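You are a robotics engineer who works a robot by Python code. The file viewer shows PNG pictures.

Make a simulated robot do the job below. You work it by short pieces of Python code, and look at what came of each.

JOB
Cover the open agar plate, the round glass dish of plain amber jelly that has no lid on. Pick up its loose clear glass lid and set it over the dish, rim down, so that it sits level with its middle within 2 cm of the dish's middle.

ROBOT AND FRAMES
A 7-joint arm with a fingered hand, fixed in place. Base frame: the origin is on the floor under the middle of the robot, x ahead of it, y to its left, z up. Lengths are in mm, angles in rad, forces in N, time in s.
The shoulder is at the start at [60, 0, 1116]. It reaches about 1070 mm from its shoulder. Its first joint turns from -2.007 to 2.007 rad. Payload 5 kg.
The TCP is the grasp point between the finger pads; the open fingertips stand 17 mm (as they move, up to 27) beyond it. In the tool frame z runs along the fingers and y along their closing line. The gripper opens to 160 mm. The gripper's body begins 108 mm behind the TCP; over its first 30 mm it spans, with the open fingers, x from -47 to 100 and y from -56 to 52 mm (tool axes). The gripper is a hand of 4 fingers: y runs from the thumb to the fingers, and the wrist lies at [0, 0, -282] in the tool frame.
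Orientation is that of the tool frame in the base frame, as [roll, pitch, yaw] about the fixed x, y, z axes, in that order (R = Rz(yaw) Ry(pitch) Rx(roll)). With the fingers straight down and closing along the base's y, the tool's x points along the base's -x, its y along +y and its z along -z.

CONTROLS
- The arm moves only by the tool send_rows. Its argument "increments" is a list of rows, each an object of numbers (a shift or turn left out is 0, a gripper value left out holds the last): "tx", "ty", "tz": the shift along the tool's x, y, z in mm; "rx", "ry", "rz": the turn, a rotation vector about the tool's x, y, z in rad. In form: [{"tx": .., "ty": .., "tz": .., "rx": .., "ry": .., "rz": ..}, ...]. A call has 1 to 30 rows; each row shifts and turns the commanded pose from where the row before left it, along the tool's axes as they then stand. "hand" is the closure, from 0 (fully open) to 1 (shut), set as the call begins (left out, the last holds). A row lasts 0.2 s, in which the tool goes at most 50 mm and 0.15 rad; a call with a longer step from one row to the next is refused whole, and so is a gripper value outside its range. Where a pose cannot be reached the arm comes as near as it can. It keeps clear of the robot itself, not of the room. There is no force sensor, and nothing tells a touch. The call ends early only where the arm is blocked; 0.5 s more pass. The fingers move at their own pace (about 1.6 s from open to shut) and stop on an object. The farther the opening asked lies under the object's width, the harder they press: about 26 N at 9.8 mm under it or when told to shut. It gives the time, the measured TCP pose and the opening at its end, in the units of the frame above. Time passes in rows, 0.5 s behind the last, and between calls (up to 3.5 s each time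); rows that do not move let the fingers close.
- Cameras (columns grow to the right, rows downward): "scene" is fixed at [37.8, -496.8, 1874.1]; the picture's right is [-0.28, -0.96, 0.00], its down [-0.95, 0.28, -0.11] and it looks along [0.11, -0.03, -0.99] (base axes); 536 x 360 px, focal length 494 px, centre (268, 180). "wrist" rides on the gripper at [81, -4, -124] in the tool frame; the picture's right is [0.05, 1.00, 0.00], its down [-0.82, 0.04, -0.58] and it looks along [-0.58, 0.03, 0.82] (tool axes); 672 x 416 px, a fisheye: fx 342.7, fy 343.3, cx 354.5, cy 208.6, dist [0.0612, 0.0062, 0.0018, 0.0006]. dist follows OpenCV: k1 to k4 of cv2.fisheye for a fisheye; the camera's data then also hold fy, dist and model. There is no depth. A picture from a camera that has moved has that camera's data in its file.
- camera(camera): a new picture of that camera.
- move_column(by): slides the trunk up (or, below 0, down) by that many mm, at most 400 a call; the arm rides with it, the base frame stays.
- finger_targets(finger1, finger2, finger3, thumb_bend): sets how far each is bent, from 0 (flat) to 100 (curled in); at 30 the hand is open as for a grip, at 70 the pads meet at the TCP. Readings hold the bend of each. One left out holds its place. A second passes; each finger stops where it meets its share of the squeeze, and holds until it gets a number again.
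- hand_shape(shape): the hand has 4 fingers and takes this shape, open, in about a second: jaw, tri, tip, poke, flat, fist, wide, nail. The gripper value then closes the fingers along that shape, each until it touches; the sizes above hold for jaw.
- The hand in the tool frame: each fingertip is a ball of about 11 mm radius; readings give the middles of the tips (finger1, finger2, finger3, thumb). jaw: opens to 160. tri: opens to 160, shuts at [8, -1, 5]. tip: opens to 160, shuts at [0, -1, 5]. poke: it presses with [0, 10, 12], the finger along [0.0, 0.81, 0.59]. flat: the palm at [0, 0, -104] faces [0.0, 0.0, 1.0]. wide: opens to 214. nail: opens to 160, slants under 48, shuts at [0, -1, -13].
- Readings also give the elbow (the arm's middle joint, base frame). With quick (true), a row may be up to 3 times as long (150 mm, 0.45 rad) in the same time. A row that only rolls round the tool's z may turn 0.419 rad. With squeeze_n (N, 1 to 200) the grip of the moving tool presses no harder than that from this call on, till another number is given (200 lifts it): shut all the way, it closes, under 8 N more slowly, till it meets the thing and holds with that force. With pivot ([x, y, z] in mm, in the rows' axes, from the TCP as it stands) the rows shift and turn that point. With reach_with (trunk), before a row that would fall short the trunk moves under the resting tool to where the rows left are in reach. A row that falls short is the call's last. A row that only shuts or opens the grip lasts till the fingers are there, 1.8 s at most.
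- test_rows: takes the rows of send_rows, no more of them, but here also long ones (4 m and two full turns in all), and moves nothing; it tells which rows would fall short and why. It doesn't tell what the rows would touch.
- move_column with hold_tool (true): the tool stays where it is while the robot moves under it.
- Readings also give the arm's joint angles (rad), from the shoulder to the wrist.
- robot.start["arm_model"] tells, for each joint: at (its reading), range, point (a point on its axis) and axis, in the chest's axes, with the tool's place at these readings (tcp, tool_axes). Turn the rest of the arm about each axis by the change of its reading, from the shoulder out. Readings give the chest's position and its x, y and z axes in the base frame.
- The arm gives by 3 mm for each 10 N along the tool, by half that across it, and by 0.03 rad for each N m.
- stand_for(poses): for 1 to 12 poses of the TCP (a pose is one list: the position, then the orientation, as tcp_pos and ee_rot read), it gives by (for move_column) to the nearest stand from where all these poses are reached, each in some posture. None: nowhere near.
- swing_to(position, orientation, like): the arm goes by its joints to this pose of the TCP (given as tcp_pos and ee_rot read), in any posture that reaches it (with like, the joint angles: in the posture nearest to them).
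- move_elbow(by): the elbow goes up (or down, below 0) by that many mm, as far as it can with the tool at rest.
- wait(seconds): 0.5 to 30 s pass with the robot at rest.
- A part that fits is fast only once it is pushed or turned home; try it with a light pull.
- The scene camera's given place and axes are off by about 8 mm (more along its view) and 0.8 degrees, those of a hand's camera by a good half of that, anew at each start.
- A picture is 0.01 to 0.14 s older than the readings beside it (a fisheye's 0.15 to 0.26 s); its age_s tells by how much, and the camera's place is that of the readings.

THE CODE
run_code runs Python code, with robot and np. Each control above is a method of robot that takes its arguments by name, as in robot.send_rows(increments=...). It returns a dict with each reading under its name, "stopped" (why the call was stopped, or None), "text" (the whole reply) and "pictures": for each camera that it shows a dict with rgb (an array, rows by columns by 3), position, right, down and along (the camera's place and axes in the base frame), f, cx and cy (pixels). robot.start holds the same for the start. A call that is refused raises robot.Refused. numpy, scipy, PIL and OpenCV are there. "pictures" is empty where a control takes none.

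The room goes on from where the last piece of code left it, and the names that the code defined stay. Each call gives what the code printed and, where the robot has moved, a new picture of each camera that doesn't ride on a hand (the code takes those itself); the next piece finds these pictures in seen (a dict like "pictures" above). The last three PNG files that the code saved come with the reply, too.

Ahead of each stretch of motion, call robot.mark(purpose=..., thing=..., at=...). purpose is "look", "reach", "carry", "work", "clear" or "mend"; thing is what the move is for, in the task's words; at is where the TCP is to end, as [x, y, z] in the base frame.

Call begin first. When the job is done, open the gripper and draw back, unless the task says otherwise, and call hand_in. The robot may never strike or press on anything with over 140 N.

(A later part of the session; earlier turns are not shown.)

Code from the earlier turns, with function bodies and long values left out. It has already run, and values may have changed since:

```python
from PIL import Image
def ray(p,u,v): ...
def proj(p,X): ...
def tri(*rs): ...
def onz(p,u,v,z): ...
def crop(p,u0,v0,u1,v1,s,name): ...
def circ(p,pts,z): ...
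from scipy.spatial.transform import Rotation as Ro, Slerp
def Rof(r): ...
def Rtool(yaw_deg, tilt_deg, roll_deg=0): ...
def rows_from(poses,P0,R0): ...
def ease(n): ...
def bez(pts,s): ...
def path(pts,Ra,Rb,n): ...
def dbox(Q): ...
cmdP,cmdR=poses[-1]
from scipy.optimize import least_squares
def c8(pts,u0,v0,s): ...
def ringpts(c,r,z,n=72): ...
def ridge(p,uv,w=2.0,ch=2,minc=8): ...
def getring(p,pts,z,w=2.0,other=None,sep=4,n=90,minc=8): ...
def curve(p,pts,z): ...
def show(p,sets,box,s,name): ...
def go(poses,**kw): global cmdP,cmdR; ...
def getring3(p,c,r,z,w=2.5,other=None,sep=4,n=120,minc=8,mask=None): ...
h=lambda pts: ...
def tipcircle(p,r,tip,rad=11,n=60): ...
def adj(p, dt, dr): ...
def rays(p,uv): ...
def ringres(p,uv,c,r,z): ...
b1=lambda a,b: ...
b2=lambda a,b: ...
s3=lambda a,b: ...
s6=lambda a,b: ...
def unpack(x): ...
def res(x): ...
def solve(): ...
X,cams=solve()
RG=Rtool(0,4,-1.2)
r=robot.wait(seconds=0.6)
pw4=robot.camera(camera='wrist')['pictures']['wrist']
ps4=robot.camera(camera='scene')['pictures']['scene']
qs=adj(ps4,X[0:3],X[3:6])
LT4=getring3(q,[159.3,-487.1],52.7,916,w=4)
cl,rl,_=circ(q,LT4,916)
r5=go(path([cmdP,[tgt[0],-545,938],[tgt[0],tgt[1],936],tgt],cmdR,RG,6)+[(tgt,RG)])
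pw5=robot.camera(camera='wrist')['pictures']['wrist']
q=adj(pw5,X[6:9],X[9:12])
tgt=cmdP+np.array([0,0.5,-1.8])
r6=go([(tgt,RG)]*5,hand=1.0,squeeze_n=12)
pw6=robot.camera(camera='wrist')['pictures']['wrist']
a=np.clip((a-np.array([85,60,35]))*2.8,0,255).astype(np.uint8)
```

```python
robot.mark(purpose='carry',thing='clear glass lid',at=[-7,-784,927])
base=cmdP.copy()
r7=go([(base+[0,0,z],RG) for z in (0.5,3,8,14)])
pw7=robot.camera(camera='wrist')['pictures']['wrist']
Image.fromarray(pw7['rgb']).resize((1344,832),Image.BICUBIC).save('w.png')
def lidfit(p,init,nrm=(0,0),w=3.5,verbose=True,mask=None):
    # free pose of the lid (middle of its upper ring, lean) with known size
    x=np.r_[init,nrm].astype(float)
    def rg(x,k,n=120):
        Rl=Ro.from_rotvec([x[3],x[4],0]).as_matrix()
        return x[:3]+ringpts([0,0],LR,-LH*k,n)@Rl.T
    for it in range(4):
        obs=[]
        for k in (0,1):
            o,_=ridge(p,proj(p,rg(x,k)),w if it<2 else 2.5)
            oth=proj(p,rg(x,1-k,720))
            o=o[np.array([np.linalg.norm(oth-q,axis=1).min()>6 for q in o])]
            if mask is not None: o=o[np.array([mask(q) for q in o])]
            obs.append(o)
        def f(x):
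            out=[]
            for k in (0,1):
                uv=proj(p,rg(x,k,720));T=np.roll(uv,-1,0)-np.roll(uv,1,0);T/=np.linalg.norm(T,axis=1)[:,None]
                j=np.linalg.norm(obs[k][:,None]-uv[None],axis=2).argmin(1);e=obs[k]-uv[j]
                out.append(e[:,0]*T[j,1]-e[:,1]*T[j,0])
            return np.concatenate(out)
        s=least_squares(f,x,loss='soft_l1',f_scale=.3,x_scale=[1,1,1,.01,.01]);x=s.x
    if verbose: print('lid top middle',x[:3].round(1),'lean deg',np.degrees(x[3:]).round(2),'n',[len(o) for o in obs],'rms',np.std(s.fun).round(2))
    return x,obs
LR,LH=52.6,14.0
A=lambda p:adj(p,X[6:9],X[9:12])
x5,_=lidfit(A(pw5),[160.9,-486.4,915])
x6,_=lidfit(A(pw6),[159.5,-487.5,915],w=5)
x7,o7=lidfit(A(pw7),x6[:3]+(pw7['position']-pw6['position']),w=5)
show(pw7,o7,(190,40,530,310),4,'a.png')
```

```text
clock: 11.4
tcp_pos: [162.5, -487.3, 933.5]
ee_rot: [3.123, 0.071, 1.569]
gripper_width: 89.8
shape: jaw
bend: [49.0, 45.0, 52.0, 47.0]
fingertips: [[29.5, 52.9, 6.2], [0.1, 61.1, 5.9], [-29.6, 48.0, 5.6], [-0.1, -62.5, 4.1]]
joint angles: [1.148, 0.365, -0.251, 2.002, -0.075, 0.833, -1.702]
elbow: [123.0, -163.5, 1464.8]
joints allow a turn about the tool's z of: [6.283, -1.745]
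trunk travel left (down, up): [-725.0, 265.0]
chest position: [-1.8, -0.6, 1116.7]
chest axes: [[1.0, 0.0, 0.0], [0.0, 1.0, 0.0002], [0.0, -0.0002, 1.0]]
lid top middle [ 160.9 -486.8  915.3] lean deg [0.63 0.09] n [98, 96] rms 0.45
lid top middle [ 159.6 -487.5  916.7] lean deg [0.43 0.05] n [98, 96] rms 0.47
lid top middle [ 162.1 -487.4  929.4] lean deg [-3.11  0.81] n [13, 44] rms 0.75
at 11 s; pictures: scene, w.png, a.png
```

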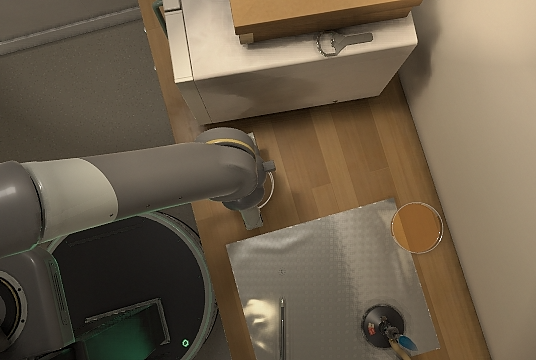

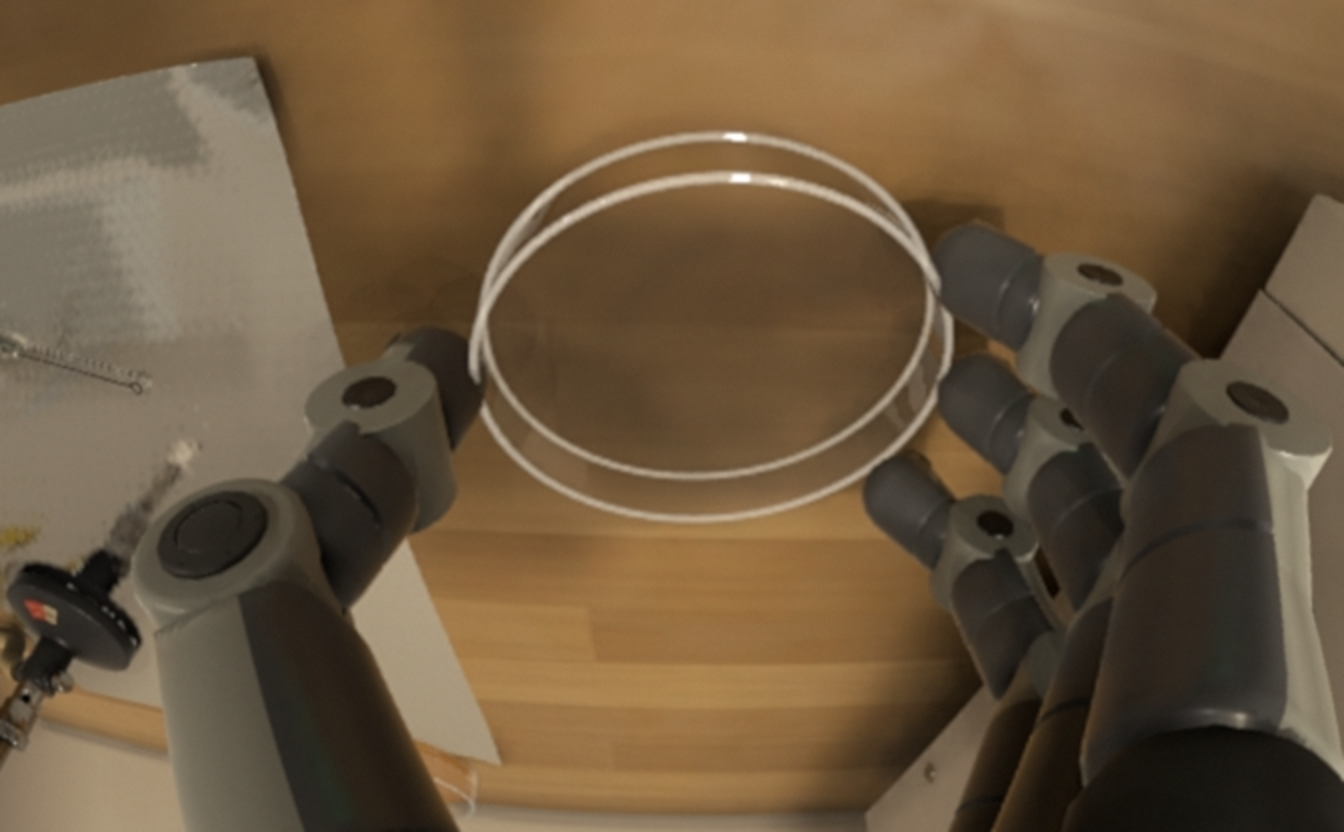

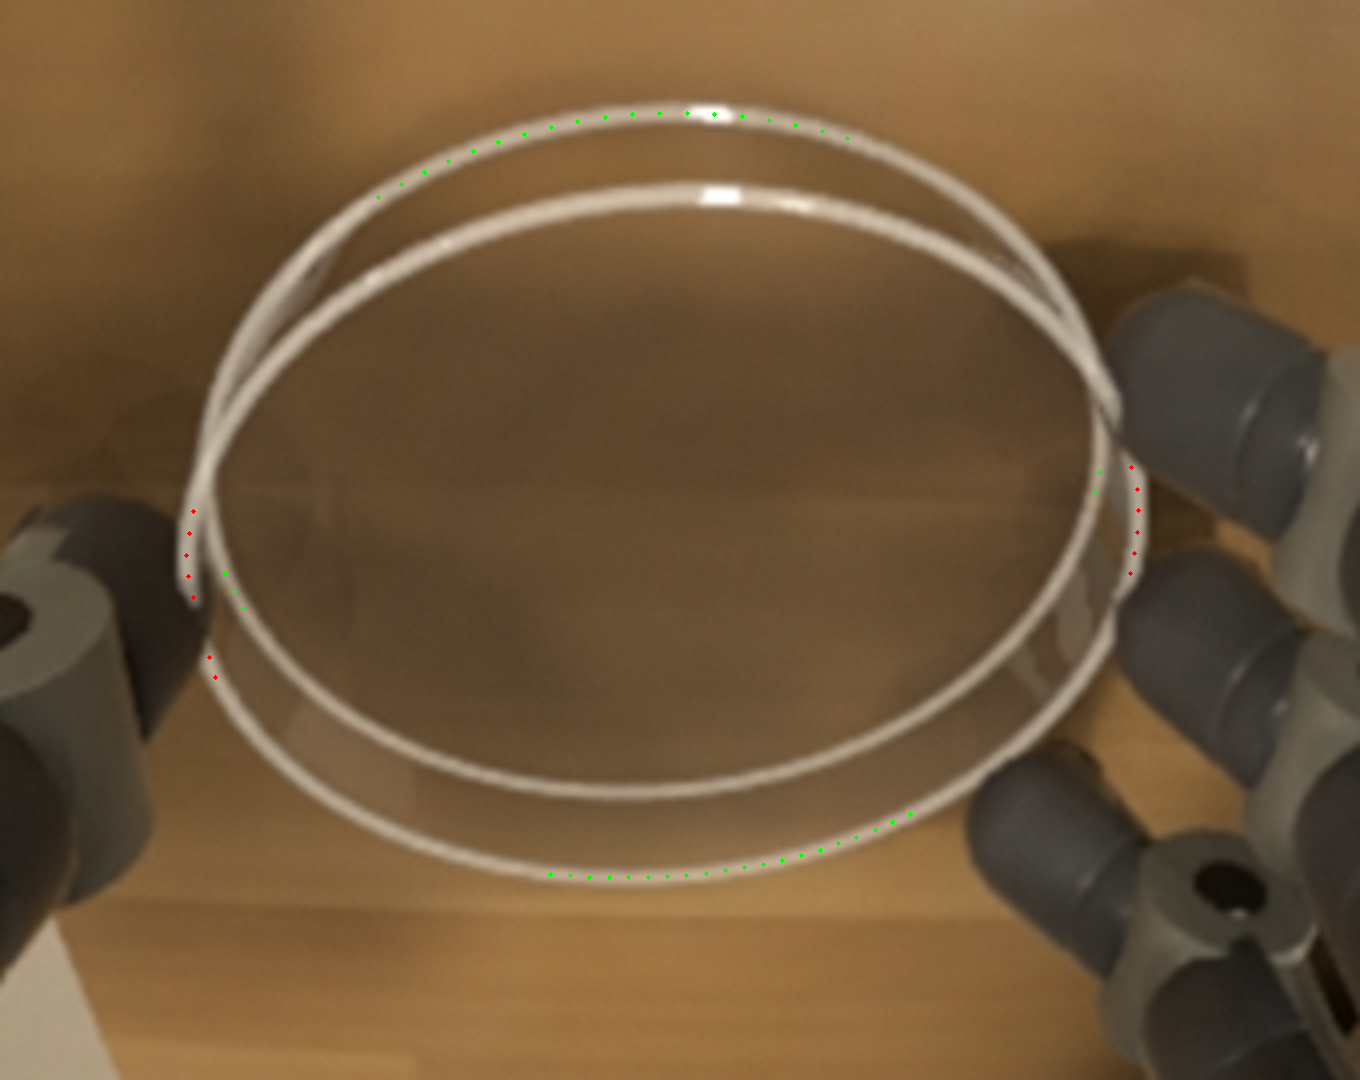

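```python
def lidinit(p,top,bot,x0):
    def rg(x,k,n=720):
        Rl=Ro.from_rotvec([x[3],x[4],0]).as_matrix()
        return x[:3]+ringpts([0,0],LR,-LH*k,n)@Rl.T
    def f(x):
        out=[]
        for k,ob in ((0,top),(1,bot)):
            ob=np.array(ob);uv=proj(p,rg(x,k));T=np.roll(uv,-1,0)-np.roll(uv,1,0);T/=np.linalg.norm(T,axis=1)[:,None]
            j=np.linalg.norm(ob[:,None]-uv[None],axis=2).argmin(1);e=ob-uv[j]
            out.append(e[:,0]*T[j,1]-e[:,1]*T[j,0])
        return np.concatenate(out)
    return least_squares(f,x0,x_scale=[1,1,1,.01,.01]).x
top=c8([(720,195),(445,243),(270,370),(186,560),(300,780),(630,878),(910,814),(1138,520),(1000,275)],190,40,4)
bot=c8([(710,114),(430,168),(250,330),(240,605),(400,748),(630,793),(900,728),(1098,470),(950,185)],190,40,4)
xi=lidinit(A(pw7),top,bot,np.r_[162,-487,928,.15,0]);print(xi)
x7,o7=lidfit(A(pw7),xi[:3],xi[3:],w=3)
Rl=Ro.from_rotvec([x7[3],x7[4],0]).as_matrix()
B=x7[:3]+ringpts([0,0],LR,-LH-1,72)@Rl.T;print('lowest',B[B[:,2].argmin()])
tips=np.array(r7['tcp_pos'])+np.array(r7['fingertips'])@Rof(r7).T
loc=(tips-x7[:3])@Rl;print(tips,np.c_[np.hypot(loc[:,0],loc[:,1]),loc[:,2]])
show(pw7,o7,(190,40,530,310),4,'a.png')
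```

```text
[ 162.486 -487.012  928.525    0.174    0.075]
lid top middle [ 162.4 -487.2  928.4] lean deg [10.2   3.96] n [100, 104] rms 0.59
lowest [ 178.983 -533.063  903.662]
[[ 215.558 -458.34   926.205]
 [ 223.699 -487.648  928.742]
 [ 210.542 -517.246  930.905]
 [ 100.086 -487.661  928.259]] [[60.439 -3.579]
 [61.155  4.658]
 [55.743 11.117]
 [62.136 -4.306]]
at 11 s; pictures: a.png
```

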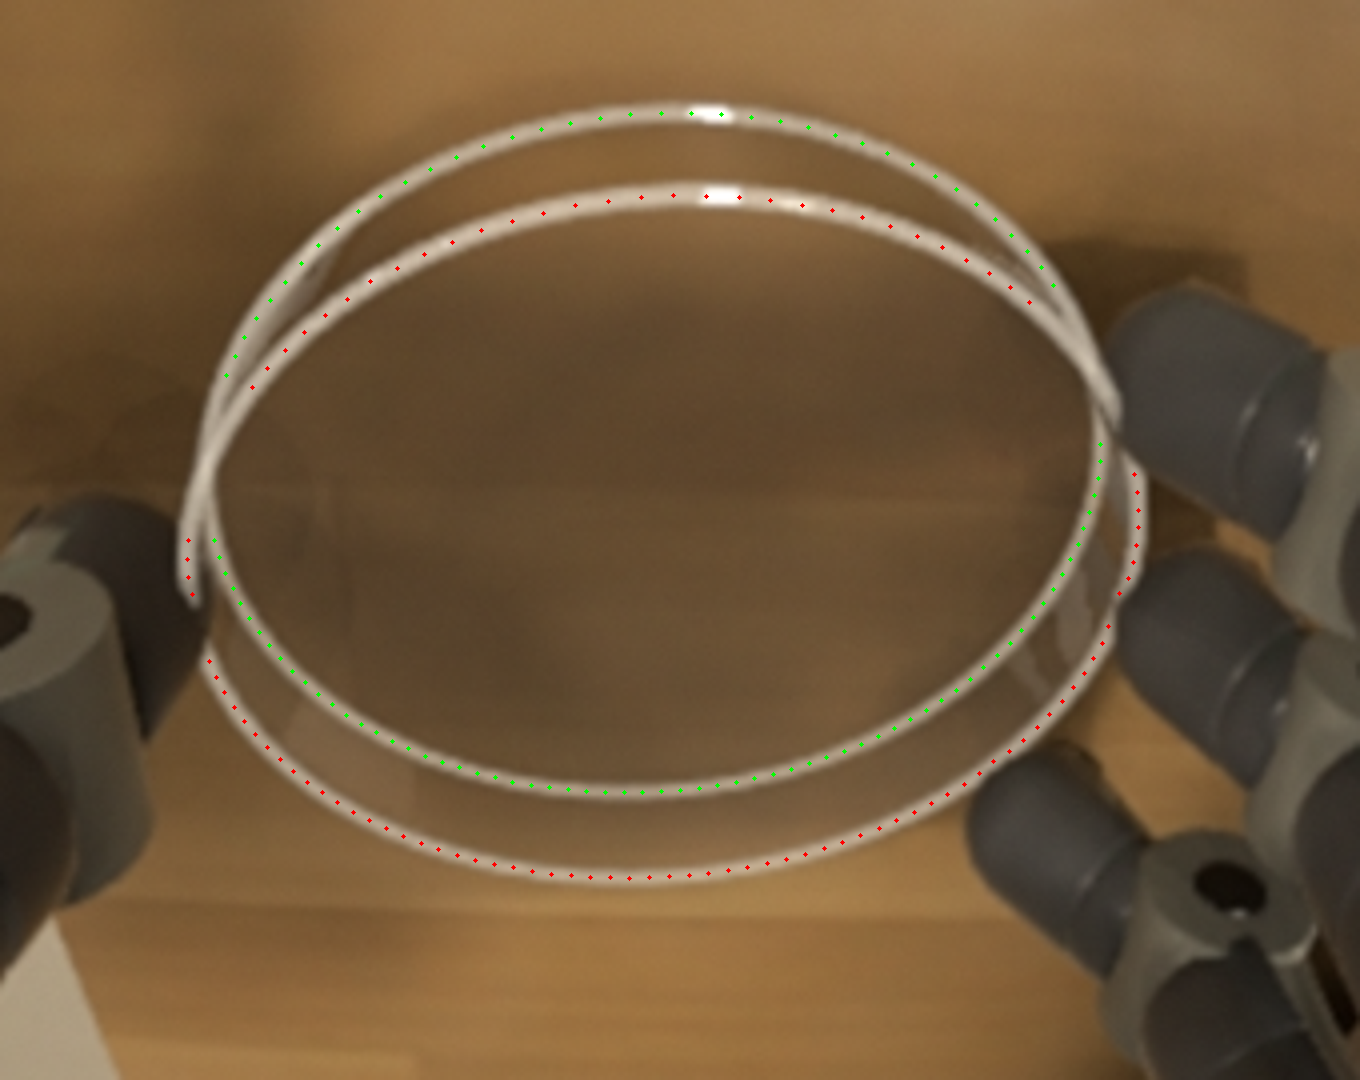

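```python
robot.mark(purpose='mend',thing='clear glass lid',at=[float(v) for v in base])
r=robot.finger_targets(finger3=39); print(r['text'][:330])
pw=robot.camera(camera='wrist')['pictures']['wrist']
Image.fromarray(pw['rgb']).resize((1344,832),Image.BICUBIC).save('a.png')
r8=go([(base+[0,0,z],RG) for z in (10,5,1.5,0)])
pw8=robot.camera(camera='wrist')['pictures']['wrist']
Image.fromarray(pw8['rgb']).resize((1344,832),Image.BICUBIC).save('w.png')
```

```text
clock: 12.3
tcp_pos: [162.4, -487.3, 933.3]
ee_rot: [3.126, 0.072, 1.568]
gripper_width: 104.1
shape: fingers
bend: [49.0, 45.0, 43.0, 47.0]
fingertips: [[29.5, 52.9, 6.2], [0.1, 61.1, 5.9], [-30.2, 63.7, 4.9], [-0.1, -62.5, 4.1]]
joint angles: [1.148, 0.367, -0.251, 2.002, -0.075, 0.833, -1.7]
elbow: [122.5, -165.4, 1462.3]
tru
clock: 13.6
tcp_pos: [162.0, -486.5, 921.0]
ee_rot: [3.119, 0.073, 1.567]
gripper_width: 104.0
shape: fingers
bend: [49.0, 44.0, 41.0, 46.0]
fingertips: [[29.5, 52.9, 6.2], [-0.5, 61.3, 6.0], [-30.7, 68.5, 5.0], [-0.1, -62.5, 4.1]]
joint angles: [1.159, 0.384, -0.244, 2.014, -0.047, 0.792, -1.705]
elbow: [122.9, -169.3, 1461.7]
joints allow a turn about the tool's z of: [6.283, -1.745]
trunk travel left (down, up): [-725.0, 265.0]
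chest position: [-1.9, -0.2, 1116.8]
chest axes: [[1.0, 0.0, 0.0001], [0.0, 1.0, -0.0002], [-0.0001, 0.0002, 1.0]]
at 14 s; pictures: scene, a.png, w.png
```

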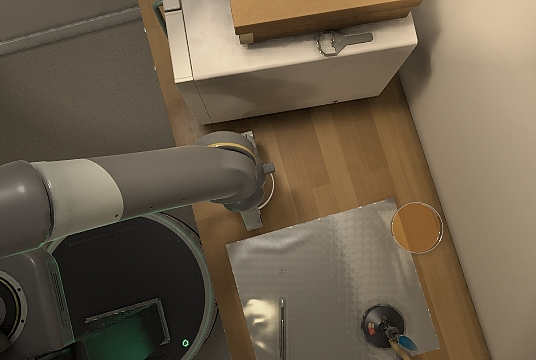

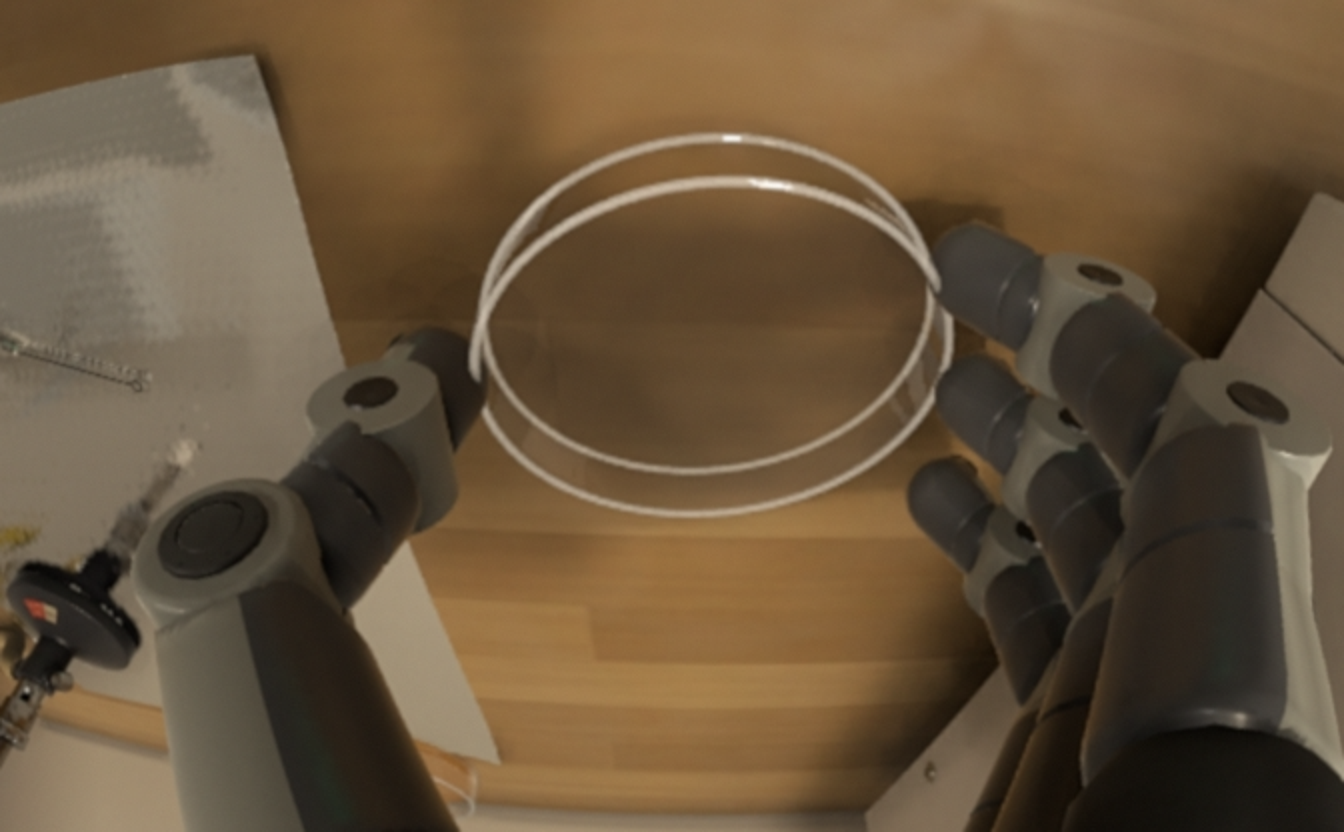

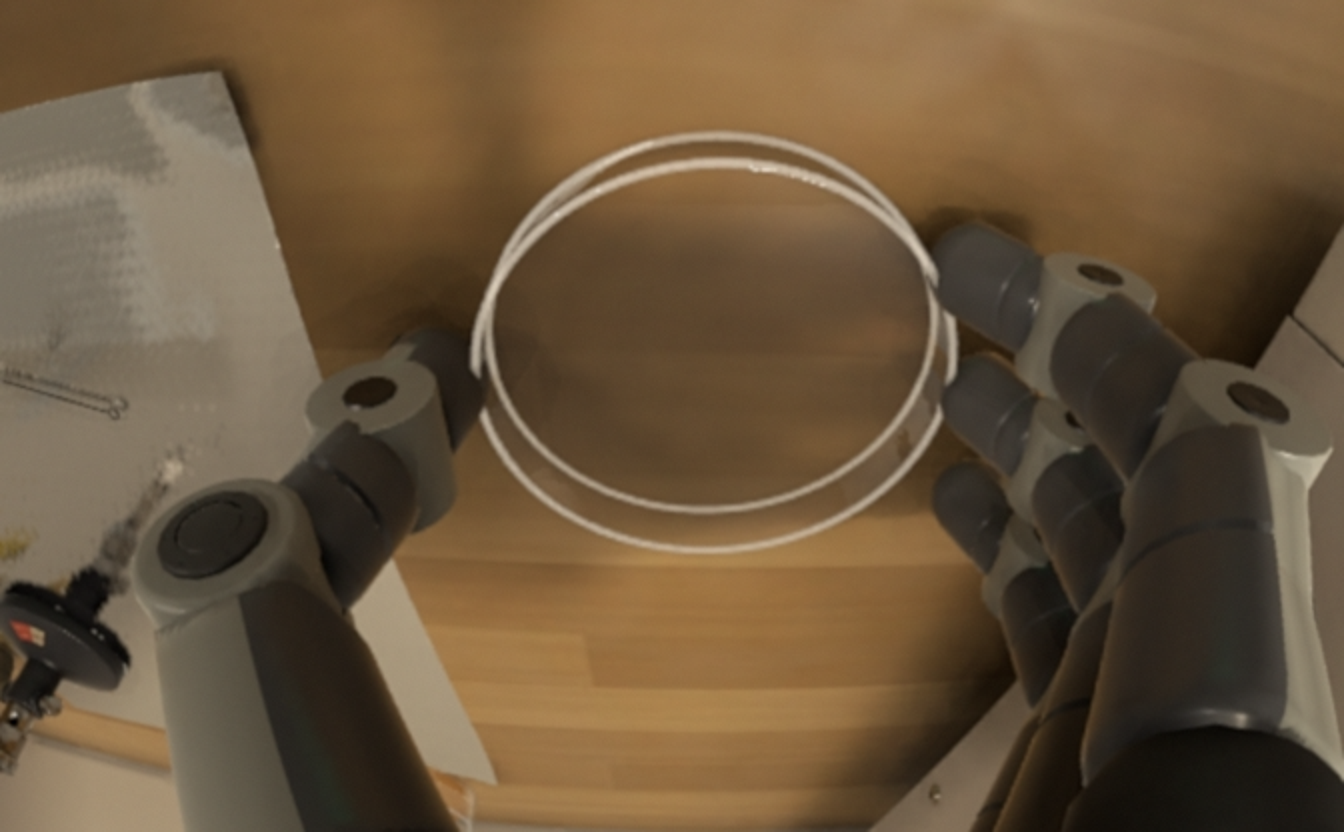

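```python
def lidfull(p,x0,obs):
    def rg(x,k,n=720):
        Rl=Ro.from_rotvec([x[3],x[4],0]).as_matrix()
        return x[:3]+ringpts([0,0],LR+(x[6] if k else 0),-x[5]*k,n)@Rl.T
    def f(x):
        out=[]
        for k in (0,1):
            ob=obs[k];uv=proj(p,rg(x,k));T=np.roll(uv,-1,0)-np.roll(uv,1,0);T/=np.linalg.norm(T,axis=1)[:,None]
            j=np.linalg.norm(ob[:,None]-uv[None],axis=2).argmin(1);e=ob-uv[j]
            out.append(e[:,0]*T[j,1]-e[:,1]*T[j,0])
        return np.concatenate(out)
    s=least_squares(f,np.r_[x0,14,0],x_scale=[1,1,1,.01,.01,1,1],loss='soft_l1',f_scale=.2);print(s.x[:3].round(1),np.degrees(s.x[3:5]).round(2),s.x[5:].round(2),np.std(s.fun).round(2))
for p_,i_ in((pw5,[160.9,-486.4,915]),(pw6,[159.5,-487.5,915]),(pw8,[162,-487,916])):
    x_,o_=lidfit(A(p_),i_,w=5); lidfull(A(p_),x_,o_)
lidfull(A(pw7),x7,o7)
x8=x_
show(pw8,[tipcircle(A(pw8),r8,t) for t in r8['fingertips']],(430,90,560,290),6,'a.png')
show(pw8,[tipcircle(A(pw8),r8,r8['fingertips'][3])],(150,140,270,250),8,'b.png')
print(np.array(r8['tcp_pos'])+np.array(r8['fingertips'])@Rof(r8).T, cmdP)
```

```text
lid top middle [ 160.9 -486.8  915.3] lean deg [0.63 0.09] n [98, 96] rms 0.44
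[ 160.9 -487.1  915.1] [0.19 0.08] [14.99  0.34] 0.16
lid top middle [ 159.6 -487.5  916.7] lean deg [0.43 0.05] n [98, 96] rms 0.47
[ 159.6 -487.8  916.5] [-0.01  0.05] [15.    0.35] 0.18
lid top middle [ 161.6 -488.   917.9] lean deg [1.03 1.43] n [94, 99] rms 0.52
[ 161.6 -488.3  917.7] [0.54 1.4 ] [15.01  0.36] 0.22
[ 162.4 -487.7  928. ] [9.69 3.87] [15.    0.35] 0.15
[[ 215.136 -457.645  913.858]
 [ 223.416 -487.568  916.435]
 [ 230.478 -517.63   919.797]
 [  99.607 -486.765  915.511]] [ 162.8 -487.1  919.2]
at 14 s; pictures: a.png, b.png
```

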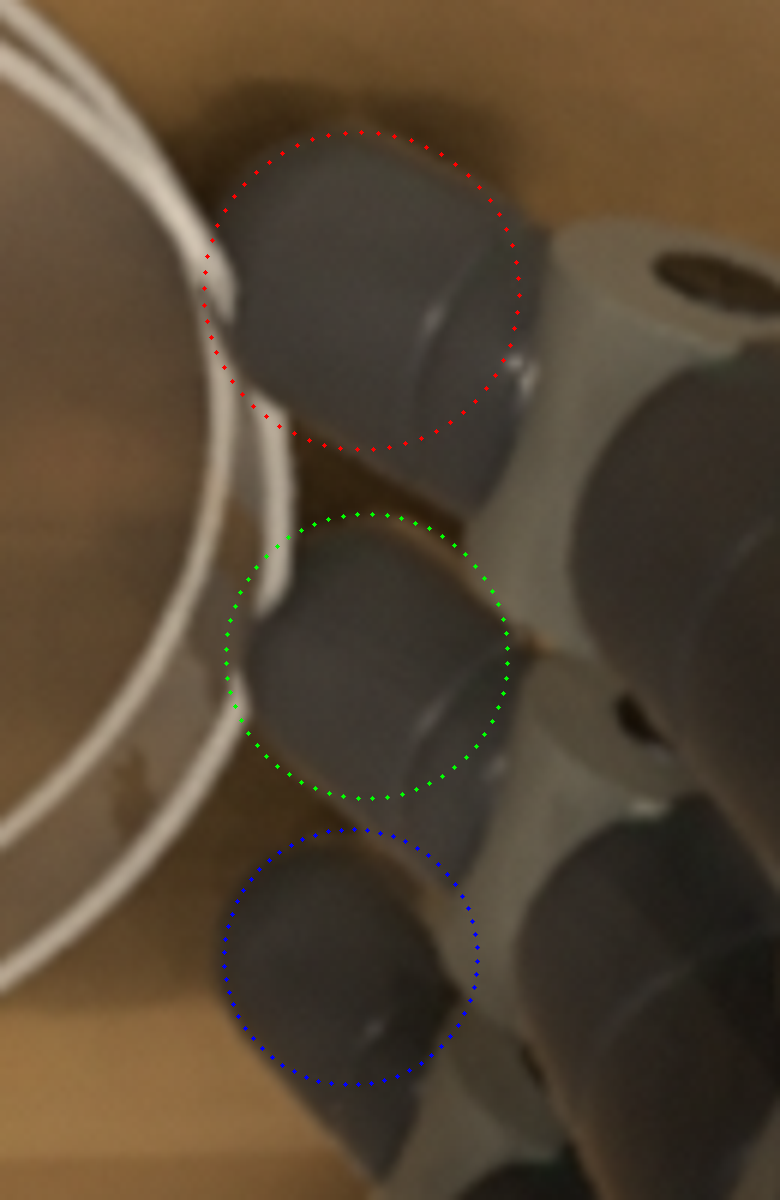

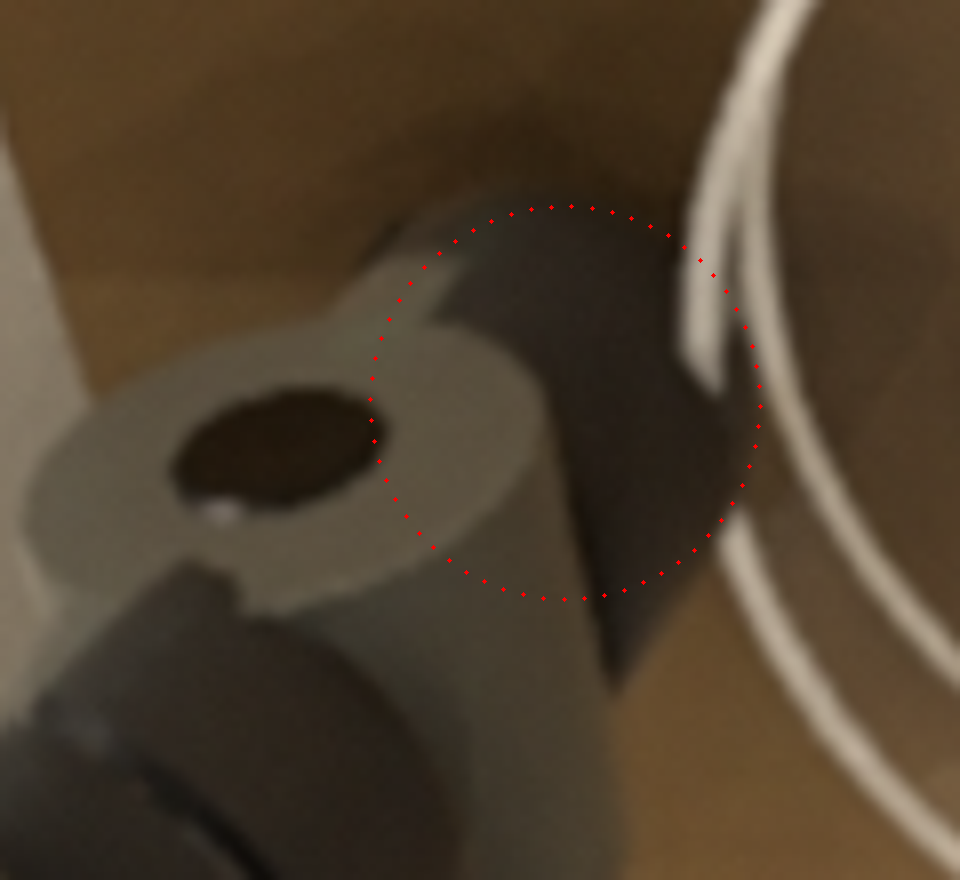

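```python
LH=15.0
tgt=np.array([162.8,-496.0,917.0])
robot.mark(purpose='mend',thing='clear glass lid',at=[float(v) for v in tgt])
b=cmdP.copy()
r9=go([(b+[0,0,.5],RG),(b+[0,-1,.5],RG),(np.array([162.8,-493,919]),RG),(tgt,RG)],hand=0.27,squeeze_n=8)
pw9=robot.camera(camera='wrist')['pictures']['wrist']
x9,o9=lidfit(A(pw9),[161.6,-488,916],w=5); lidfull(A(pw9),x9,o9)
print(np.array(r9['tcp_pos'])+np.array(r9['fingertips'])@Rof(r9).T)
Image.fromarray(pw9['rgb']).resize((1344,832),Image.BICUBIC).save('w.png')
```

```text
clock: 15.7
tcp_pos: [160.9, -496.1, 919.3]
ee_rot: [3.125, 0.066, 1.567]
gripper_width: 116.3
shape: jaw
bend: [40.0, 41.0, 41.0, 41.0]
fingertips: [[29.8, 70.1, 6.0], [0.1, 69.2, 6.6], [-30.7, 69.8, 5.5], [-0.3, -70.9, 4.3]]
joint angles: [1.162, 0.41, -0.243, 1.981, -0.052, 0.81, -1.712]
elbow: [127.8, -178.3, 1456.3]
joints allow a turn about the tool's z of: [6.283, -1.745]
trunk travel left (down, up): [-725.0, 265.0]
chest position: [-1.8, -0.2, 1116.8]
chest axes: [[1.0, 0.0001, 0.0], [-0.0001, 1.0, -0.0002], [0.0, 0.0002, 1.0]]
lid top middle [ 162.4 -488.1  917.7] lean deg [0.08 0.17] n [97, 95] rms 0.4
[ 162.4 -488.3  917.4] [0.1  0.16] [14.99  0.34] 0.16
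[[ 231.201 -466.951  912.509]
 [ 230.198 -496.623  913.854]
 [ 230.664 -527.285  916.993]
 [  90.079 -496.492  913.856]]
at 16 s; pictures: scene, w.png
```

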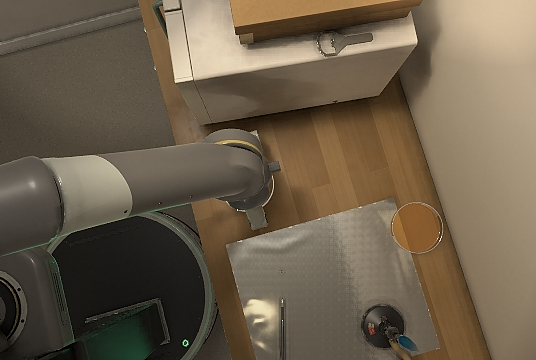

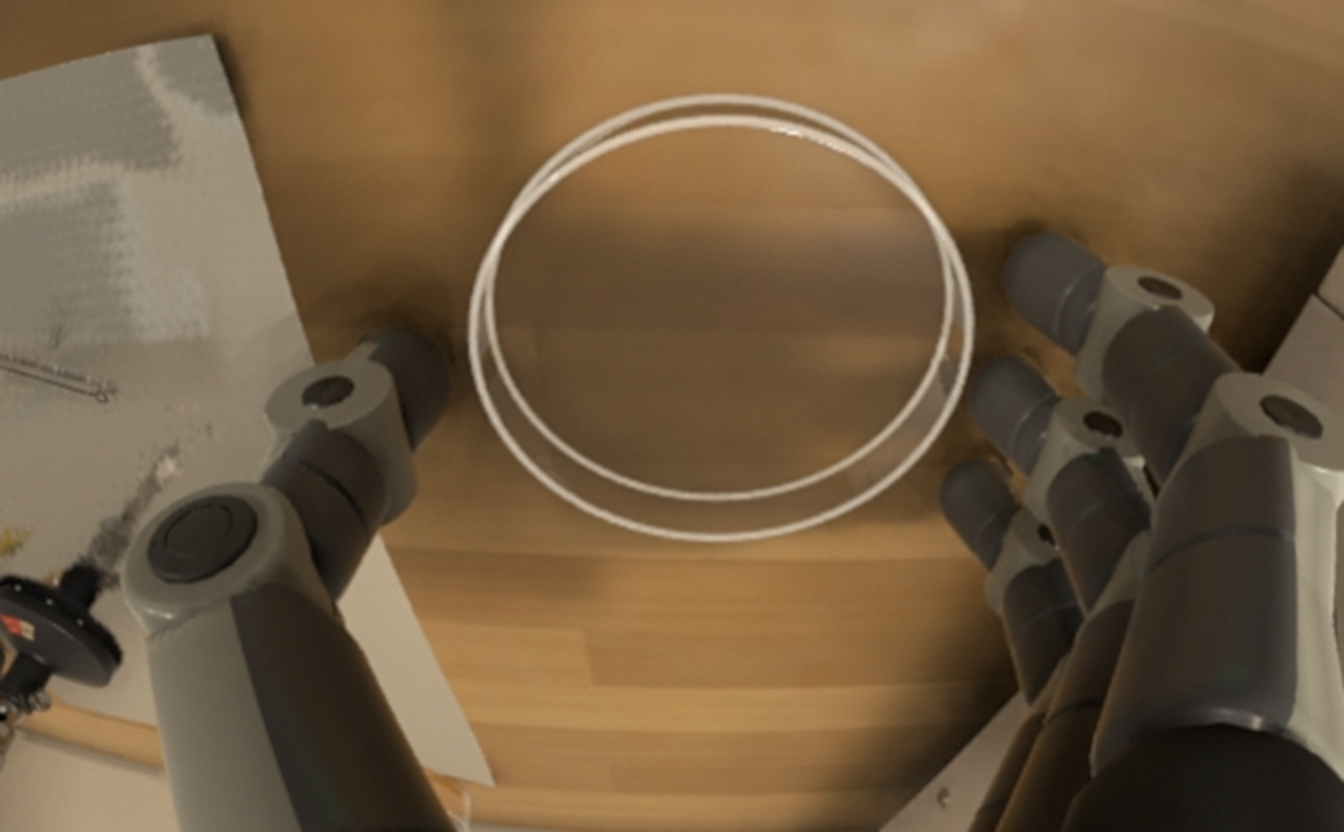

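```python
robot.mark(purpose='mend',thing='clear glass lid',at=[162.8,-496.0,918.4])
r=go([(cmdP+[0,0,1.4],RG)])
r=robot.finger_targets(finger1=52,finger2=50,thumb_bend=51); print(r['text'][:300])
r10=robot.wait(seconds=0.8); print(r10['text'][:300])
pw10=robot.camera(camera='wrist')['pictures']['wrist']
x10,o10=lidfit(A(pw10),x9[:3],w=5); lidfull(A(pw10),x10,o10)
def tipsloc(r,x):
    Rl=Ro.from_rotvec([x[3],x[4],0]).as_matrix()
    loc=(np.array(r['tcp_pos'])+np.array(r['fingertips'])@Rof(r).T-x[:3])@Rl
    print(np.c_[np.hypot(loc[:,0],loc[:,1]),loc[:,2]].round(1).tolist())
tipsloc(r10,x10)
Image.fromarray(pw10['rgb']).resize((1344,832),Image.BICUBIC).save('w.png')
```

```text
clock: 16.3
tcp_pos: [162.7, -495.3, 918.1]
ee_rot: [3.123, 0.066, 1.566]
gripper_width: 117.2
shape: jaw
bend: [41.0, 41.0, 41.0, 41.0]
fingertips: [[30.9, 69.2, 5.4], [0.1, 69.2, 6.6], [-30.7, 69.8, 5.5], [0.2, -71.5, 4.4]]
joint angles: [1.162, 0.41, -0.244, 1.981, -0.052, 0.812, -1.71]
elbow: [124.5, -179.1, 1457.8]
joints allow a turn about the tool's z of: [6.283, -1.745]
trunk travel left (down, up): [-725.0, 265.0]
chest position: [-1.8, -0.2, 1116.7]
chest axes: [[1.0, 0.0, 0.0], [0.0, 1.0, -0.0002], [0.0, 0.0002, 1.0]]
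clock: 17.2
tcp_pos: [161.1, -497.1, 919.7]
ee_rot: [3.127, 0.069, 1.568]
gripper_width: 122.1
shape: fingers
bend: [42.0, 46.0, 41.0, 42.0]
fingertips: [[29.7, 66.7, 6.4], [0.2, 59.4, 7.1], [-30.7, 69.8, 5.5], [-1.1, -66.9, 6.0]]
joint angles: [1.159, 0.408, -0.246, 1.983, -0.058, 0.81, -1.707]
elb
clock: 18.2
tcp_pos: [161.0, -497.0, 919.5]
ee_rot: [3.125, 0.069, 1.568]
gripper_width: 123.7
shape: fingers
bend: [42.0, 47.0, 41.0, 43.0]
fingertips: [[29.7, 66.7, 6.4], [0.6, 56.3, 6.8], [-30.7, 69.8, 5.5], [-0.3, -68.2, 4.4]]
joint angles: [1.162, 0.408, -0.244, 1.983, -0.054, 0.808, -1.71]
elb
lid top middle [ 161.8 -487.7  919. ] lean deg [3.88 4.97] n [30, 48] rms 0.84
[ 161.3 -487.1  919.6] [4.74 4.35] [13.77 -0.17] 0.55
[[69.2, -2.4], [56.6, 0.1], [79.7, 7.0], [69.1, -10.2]]
at 18 s; pictures: scene, w.png
```

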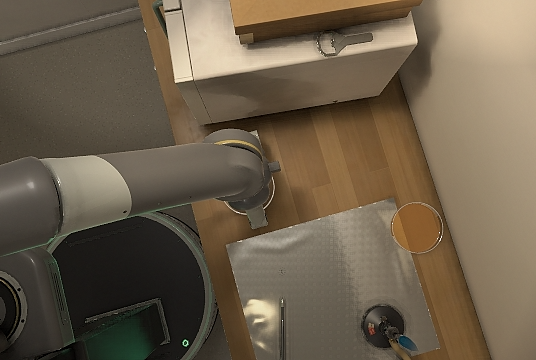

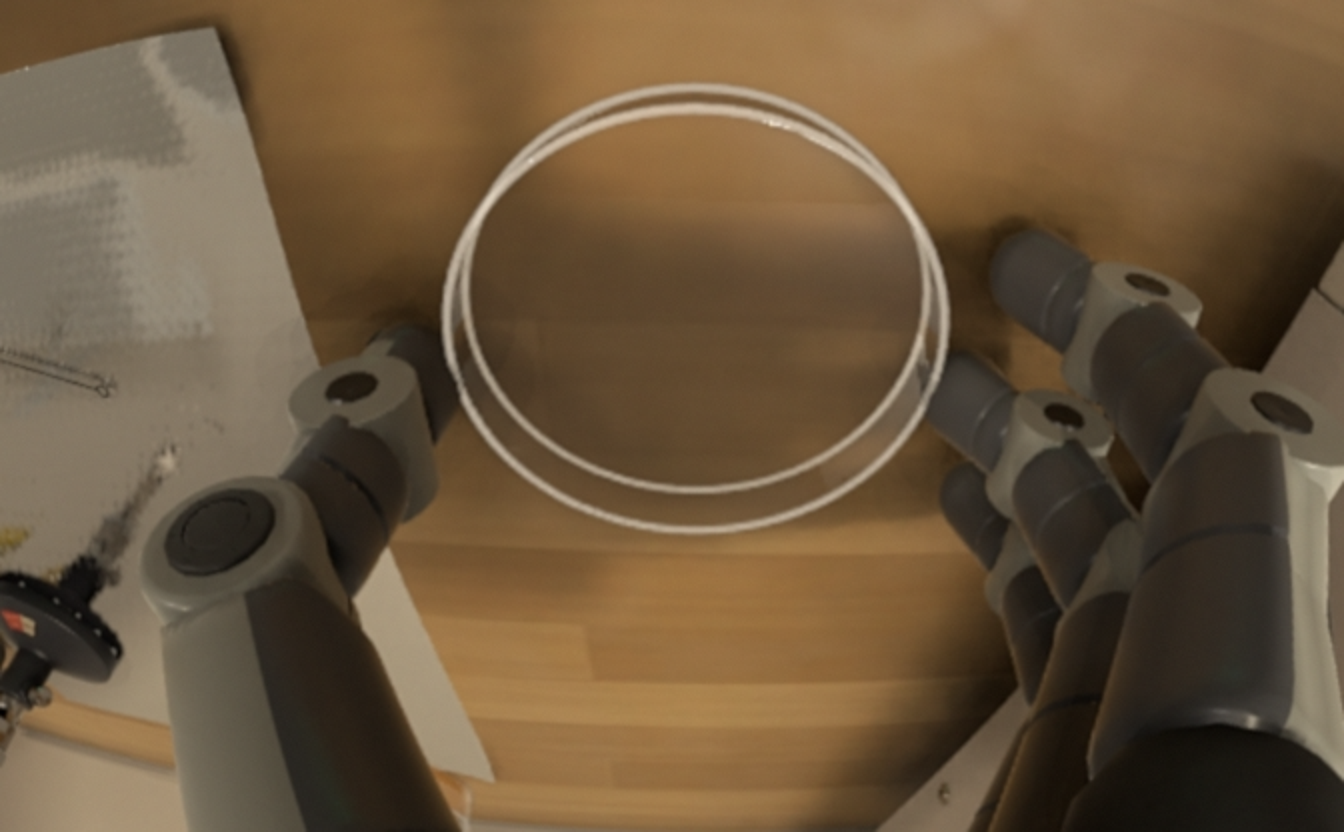

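```python
x10,o10=lidfit(A(pw10),x9[:3]+[-6,0,0],w=5); tipsloc(r10,x10)
r=go([(cmdP+[0,0,2.2],RG)]*4)
r11=r
pw11=robot.camera(camera='wrist')['pictures']['wrist']
x11,o11=lidfit(A(pw11),x10[:3]+[0,0,1],w=5); tipsloc(r11,x11)
Image.fromarray(pw11['rgb']).resize((1344,832),Image.BICUBIC).save('w.png')
```

```text
lid top middle [ 155.9 -486.5  916.1] lean deg [ 0.05 -0.03] n [95, 92] rms 0.4
[[74.3, -4.0], [62.4, -2.5], [85.7, 1.2], [64.0, -2.1]]
clock: 19.5
tcp_pos: [163.7, -495.1, 919.9]
ee_rot: [3.122, 0.068, 1.569]
gripper_width: 119.1
shape: fingers
bend: [43.0, 46.0, 41.0, 44.0]
fingertips: [[30.0, 64.0, 6.4], [0.4, 58.5, 7.2], [-30.7, 69.8, 5.5], [0.4, -67.2, 5.6]]
joint angles: [1.161, 0.405, -0.244, 1.984, -0.054, 0.81, -1.71]
elbow: [124.3, -175.5, 1458.7]
joints allow a turn about the tool's z of: [6.283, -1.745]
trunk travel left (down, up): [-725.0, 265.0]
chest position: [-1.8, -0.4, 1116.8]
chest axes: [[1.0, 0.0, 0.0], [0.0, 1.0, 0.0], [0.0, 0.0, 1.0]]
lid top middle [ 158.5 -486.8  917.8] lean deg [-0.13 -0.65] n [96, 92] rms 0.44
[[72.5, -5.8], [64.4, -4.7], [84.8, -0.9], [62.4, -4.2]]
at 19 s; pictures: scene, w.png
```

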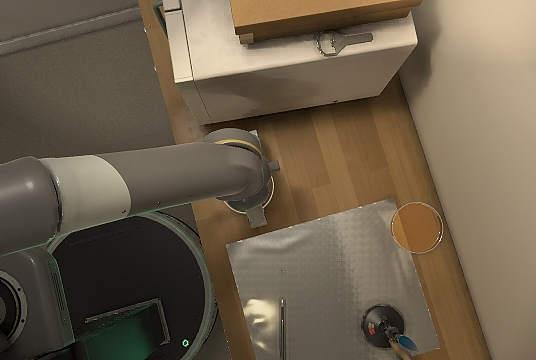

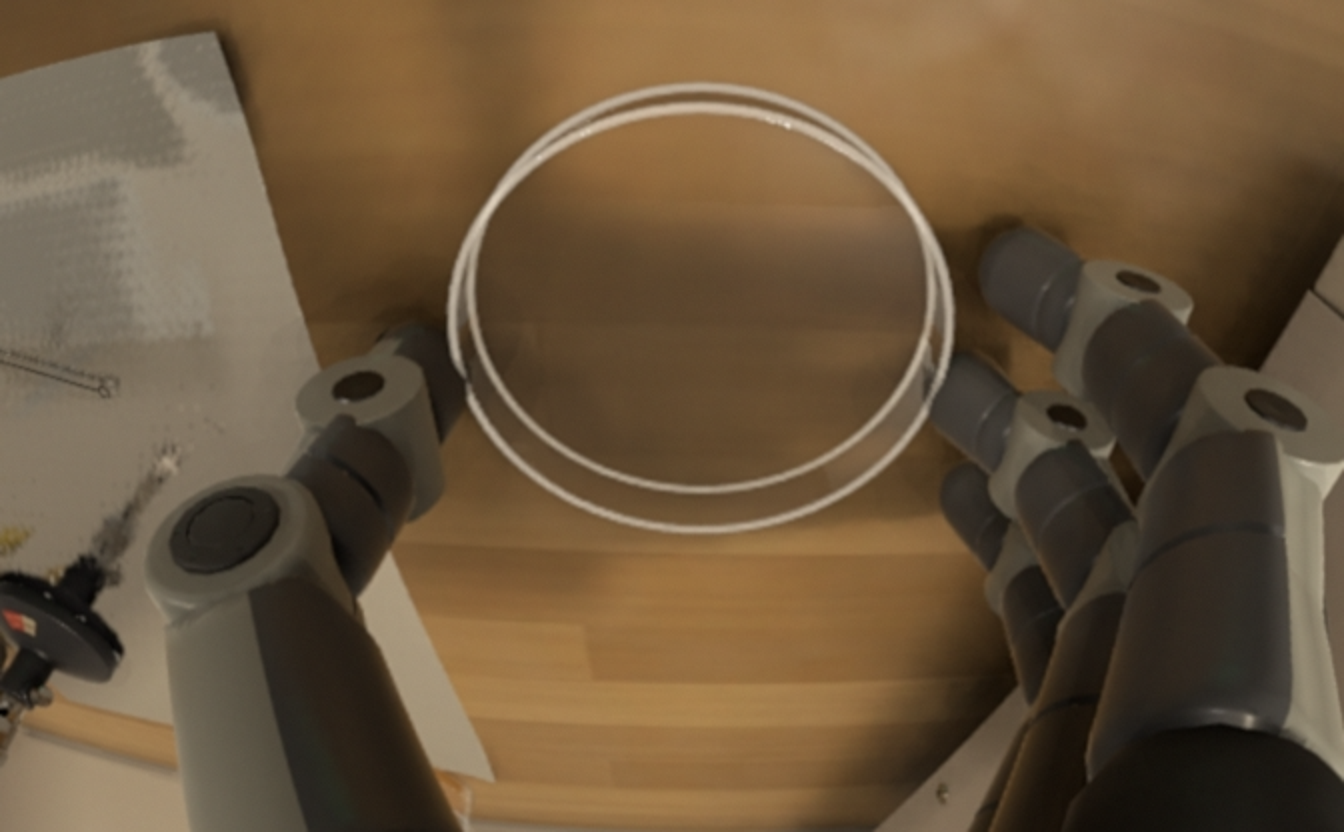

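```python
r=go([(cmdP+[0,0,2.0],RG)])
r12=robot.finger_targets(finger1=53); print(r12['text'][:300])
pw12=robot.camera(camera='wrist')['pictures']['wrist']
x12,o12=lidfit(A(pw12),x11[:3]+[0,0,1.5],w=5); tipsloc(r12,x12)
Image.fromarray(pw12['rgb']).resize((1344,832),Image.BICUBIC).save('w.png')
```

```text
clock: 20.1
tcp_pos: [162.7, -495.5, 919.9]
ee_rot: [3.123, 0.069, 1.569]
gripper_width: 118.6
shape: fingers
bend: [44.0, 46.0, 41.0, 44.0]
fingertips: [[30.2, 63.0, 6.9], [0.4, 58.5, 7.2], [-30.7, 69.8, 5.5], [0.4, -67.2, 5.6]]
joint angles: [1.159, 0.403, -0.246, 1.984, -0.056, 0.812, -1.709]
elbow: [126.1, -172.3, 1453.2]
joints allow a turn about the tool's z of: [6.283, -1.745]
trunk travel left (down, up): [-725.0, 265.0]
chest position: [-1.8, -0.5, 1116.7]
chest axes: [[1.0, 0.0, 0.0], [0.0, 1.0, 0.0001], [0.0, -0.0001, 1.0]]
clock: 20.9
tcp_pos: [162.7, -495.5, 920.0]
ee_rot: [3.124, 0.071, 1.567]
gripper_width: 110.3
shape: fingers
bend: [48.0, 47.0, 41.0, 45.0]
fingertips: [[30.0, 53.4, 6.6], [0.5, 56.8, 7.3], [-30.7, 69.8, 5.5], [0.4, -67.2, 5.6]]
joint angles: [1.159, 0.403, -0.246, 1.984, -0.056, 0.812, -1.707]
elb
lid top middle [ 158.1 -486.6  917.9] lean deg [-1.62 -0.69] n [92, 90] rms 0.4
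[[61.6, -5.8], [62.1, -5.3], [84.5, -2.1], [63.2, -4.2]]
at 21 s; pictures: scene, w.png
```

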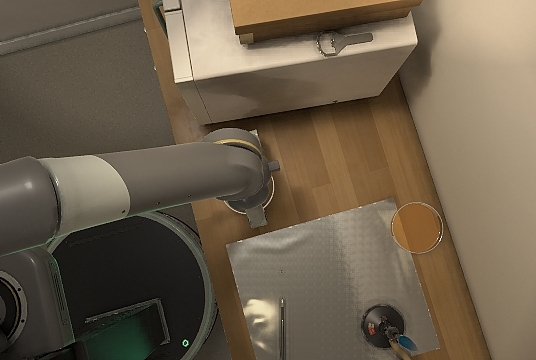

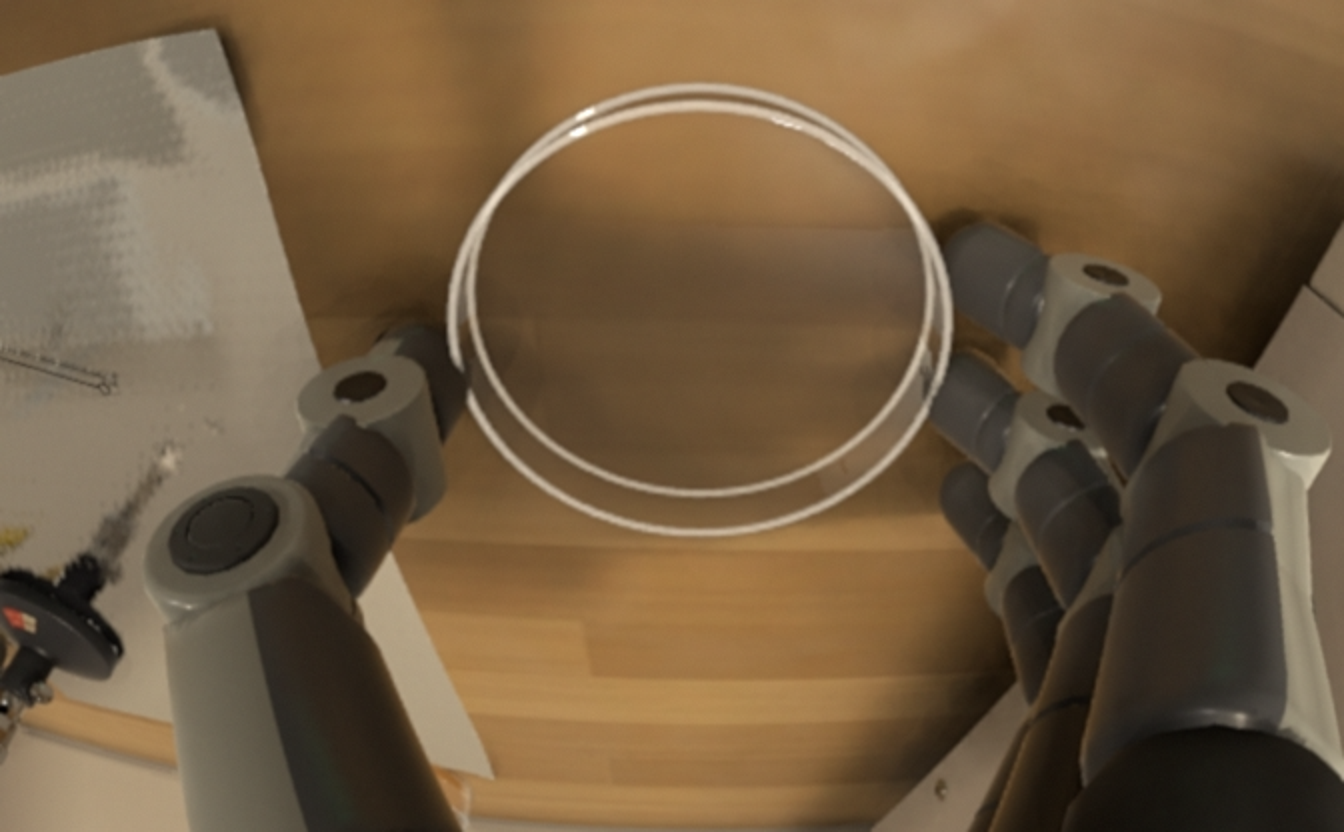

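```python
robot.mark(purpose='carry',thing='clear glass lid',at=[-7,-792,927])
b=cmdP.copy()
r13=go([(b+[0,0,2],RG),(b+[0,0,8],RG),(b+[-1,-2,17],RG),(b+[-3,-5,25],RG)])
pw13=robot.camera(camera='wrist')['pictures']['wrist']
x13,o13=lidfit(A(pw13),x12[:3]+pw13['position']-pw12['position'],x12[3:],w=5); tipsloc(r13,x13)
Image.fromarray(pw13['rgb']).resize((1344,832),Image.BICUBIC).save('w.png')
```

```text
clock: 22.1
tcp_pos: [160.4, -500.0, 948.4]
ee_rot: [3.122, 0.073, 1.569]
gripper_width: 110.3
shape: fingers
bend: [48.0, 47.0, 41.0, 46.0]
fingertips: [[30.0, 53.4, 6.6], [0.5, 56.8, 7.3], [-30.7, 69.8, 5.5], [-0.3, -68.5, 5.5]]
joint angles: [1.159, 0.367, -0.257, 1.955, -0.094, 0.888, -1.724]
elbow: [122.8, -164.0, 1467.3]
joints allow a turn about the tool's z of: [6.283, -1.571]
trunk travel left (down, up): [-725.0, 265.0]
chest position: [-1.8, -0.6, 1116.7]
chest axes: [[1.0, 0.0, 0.0], [0.0, 1.0, 0.0002], [0.0, -0.0002, 1.0]]
lid top middle [ 153.  -490.3  946. ] lean deg [-1.55 -0.84] n [91, 90] rms 0.4
[[64.1, -5.7], [65.0, -5.0], [87.3, -1.7], [61.9, -3.8]]
at 22 s; pictures: scene, w.png
```

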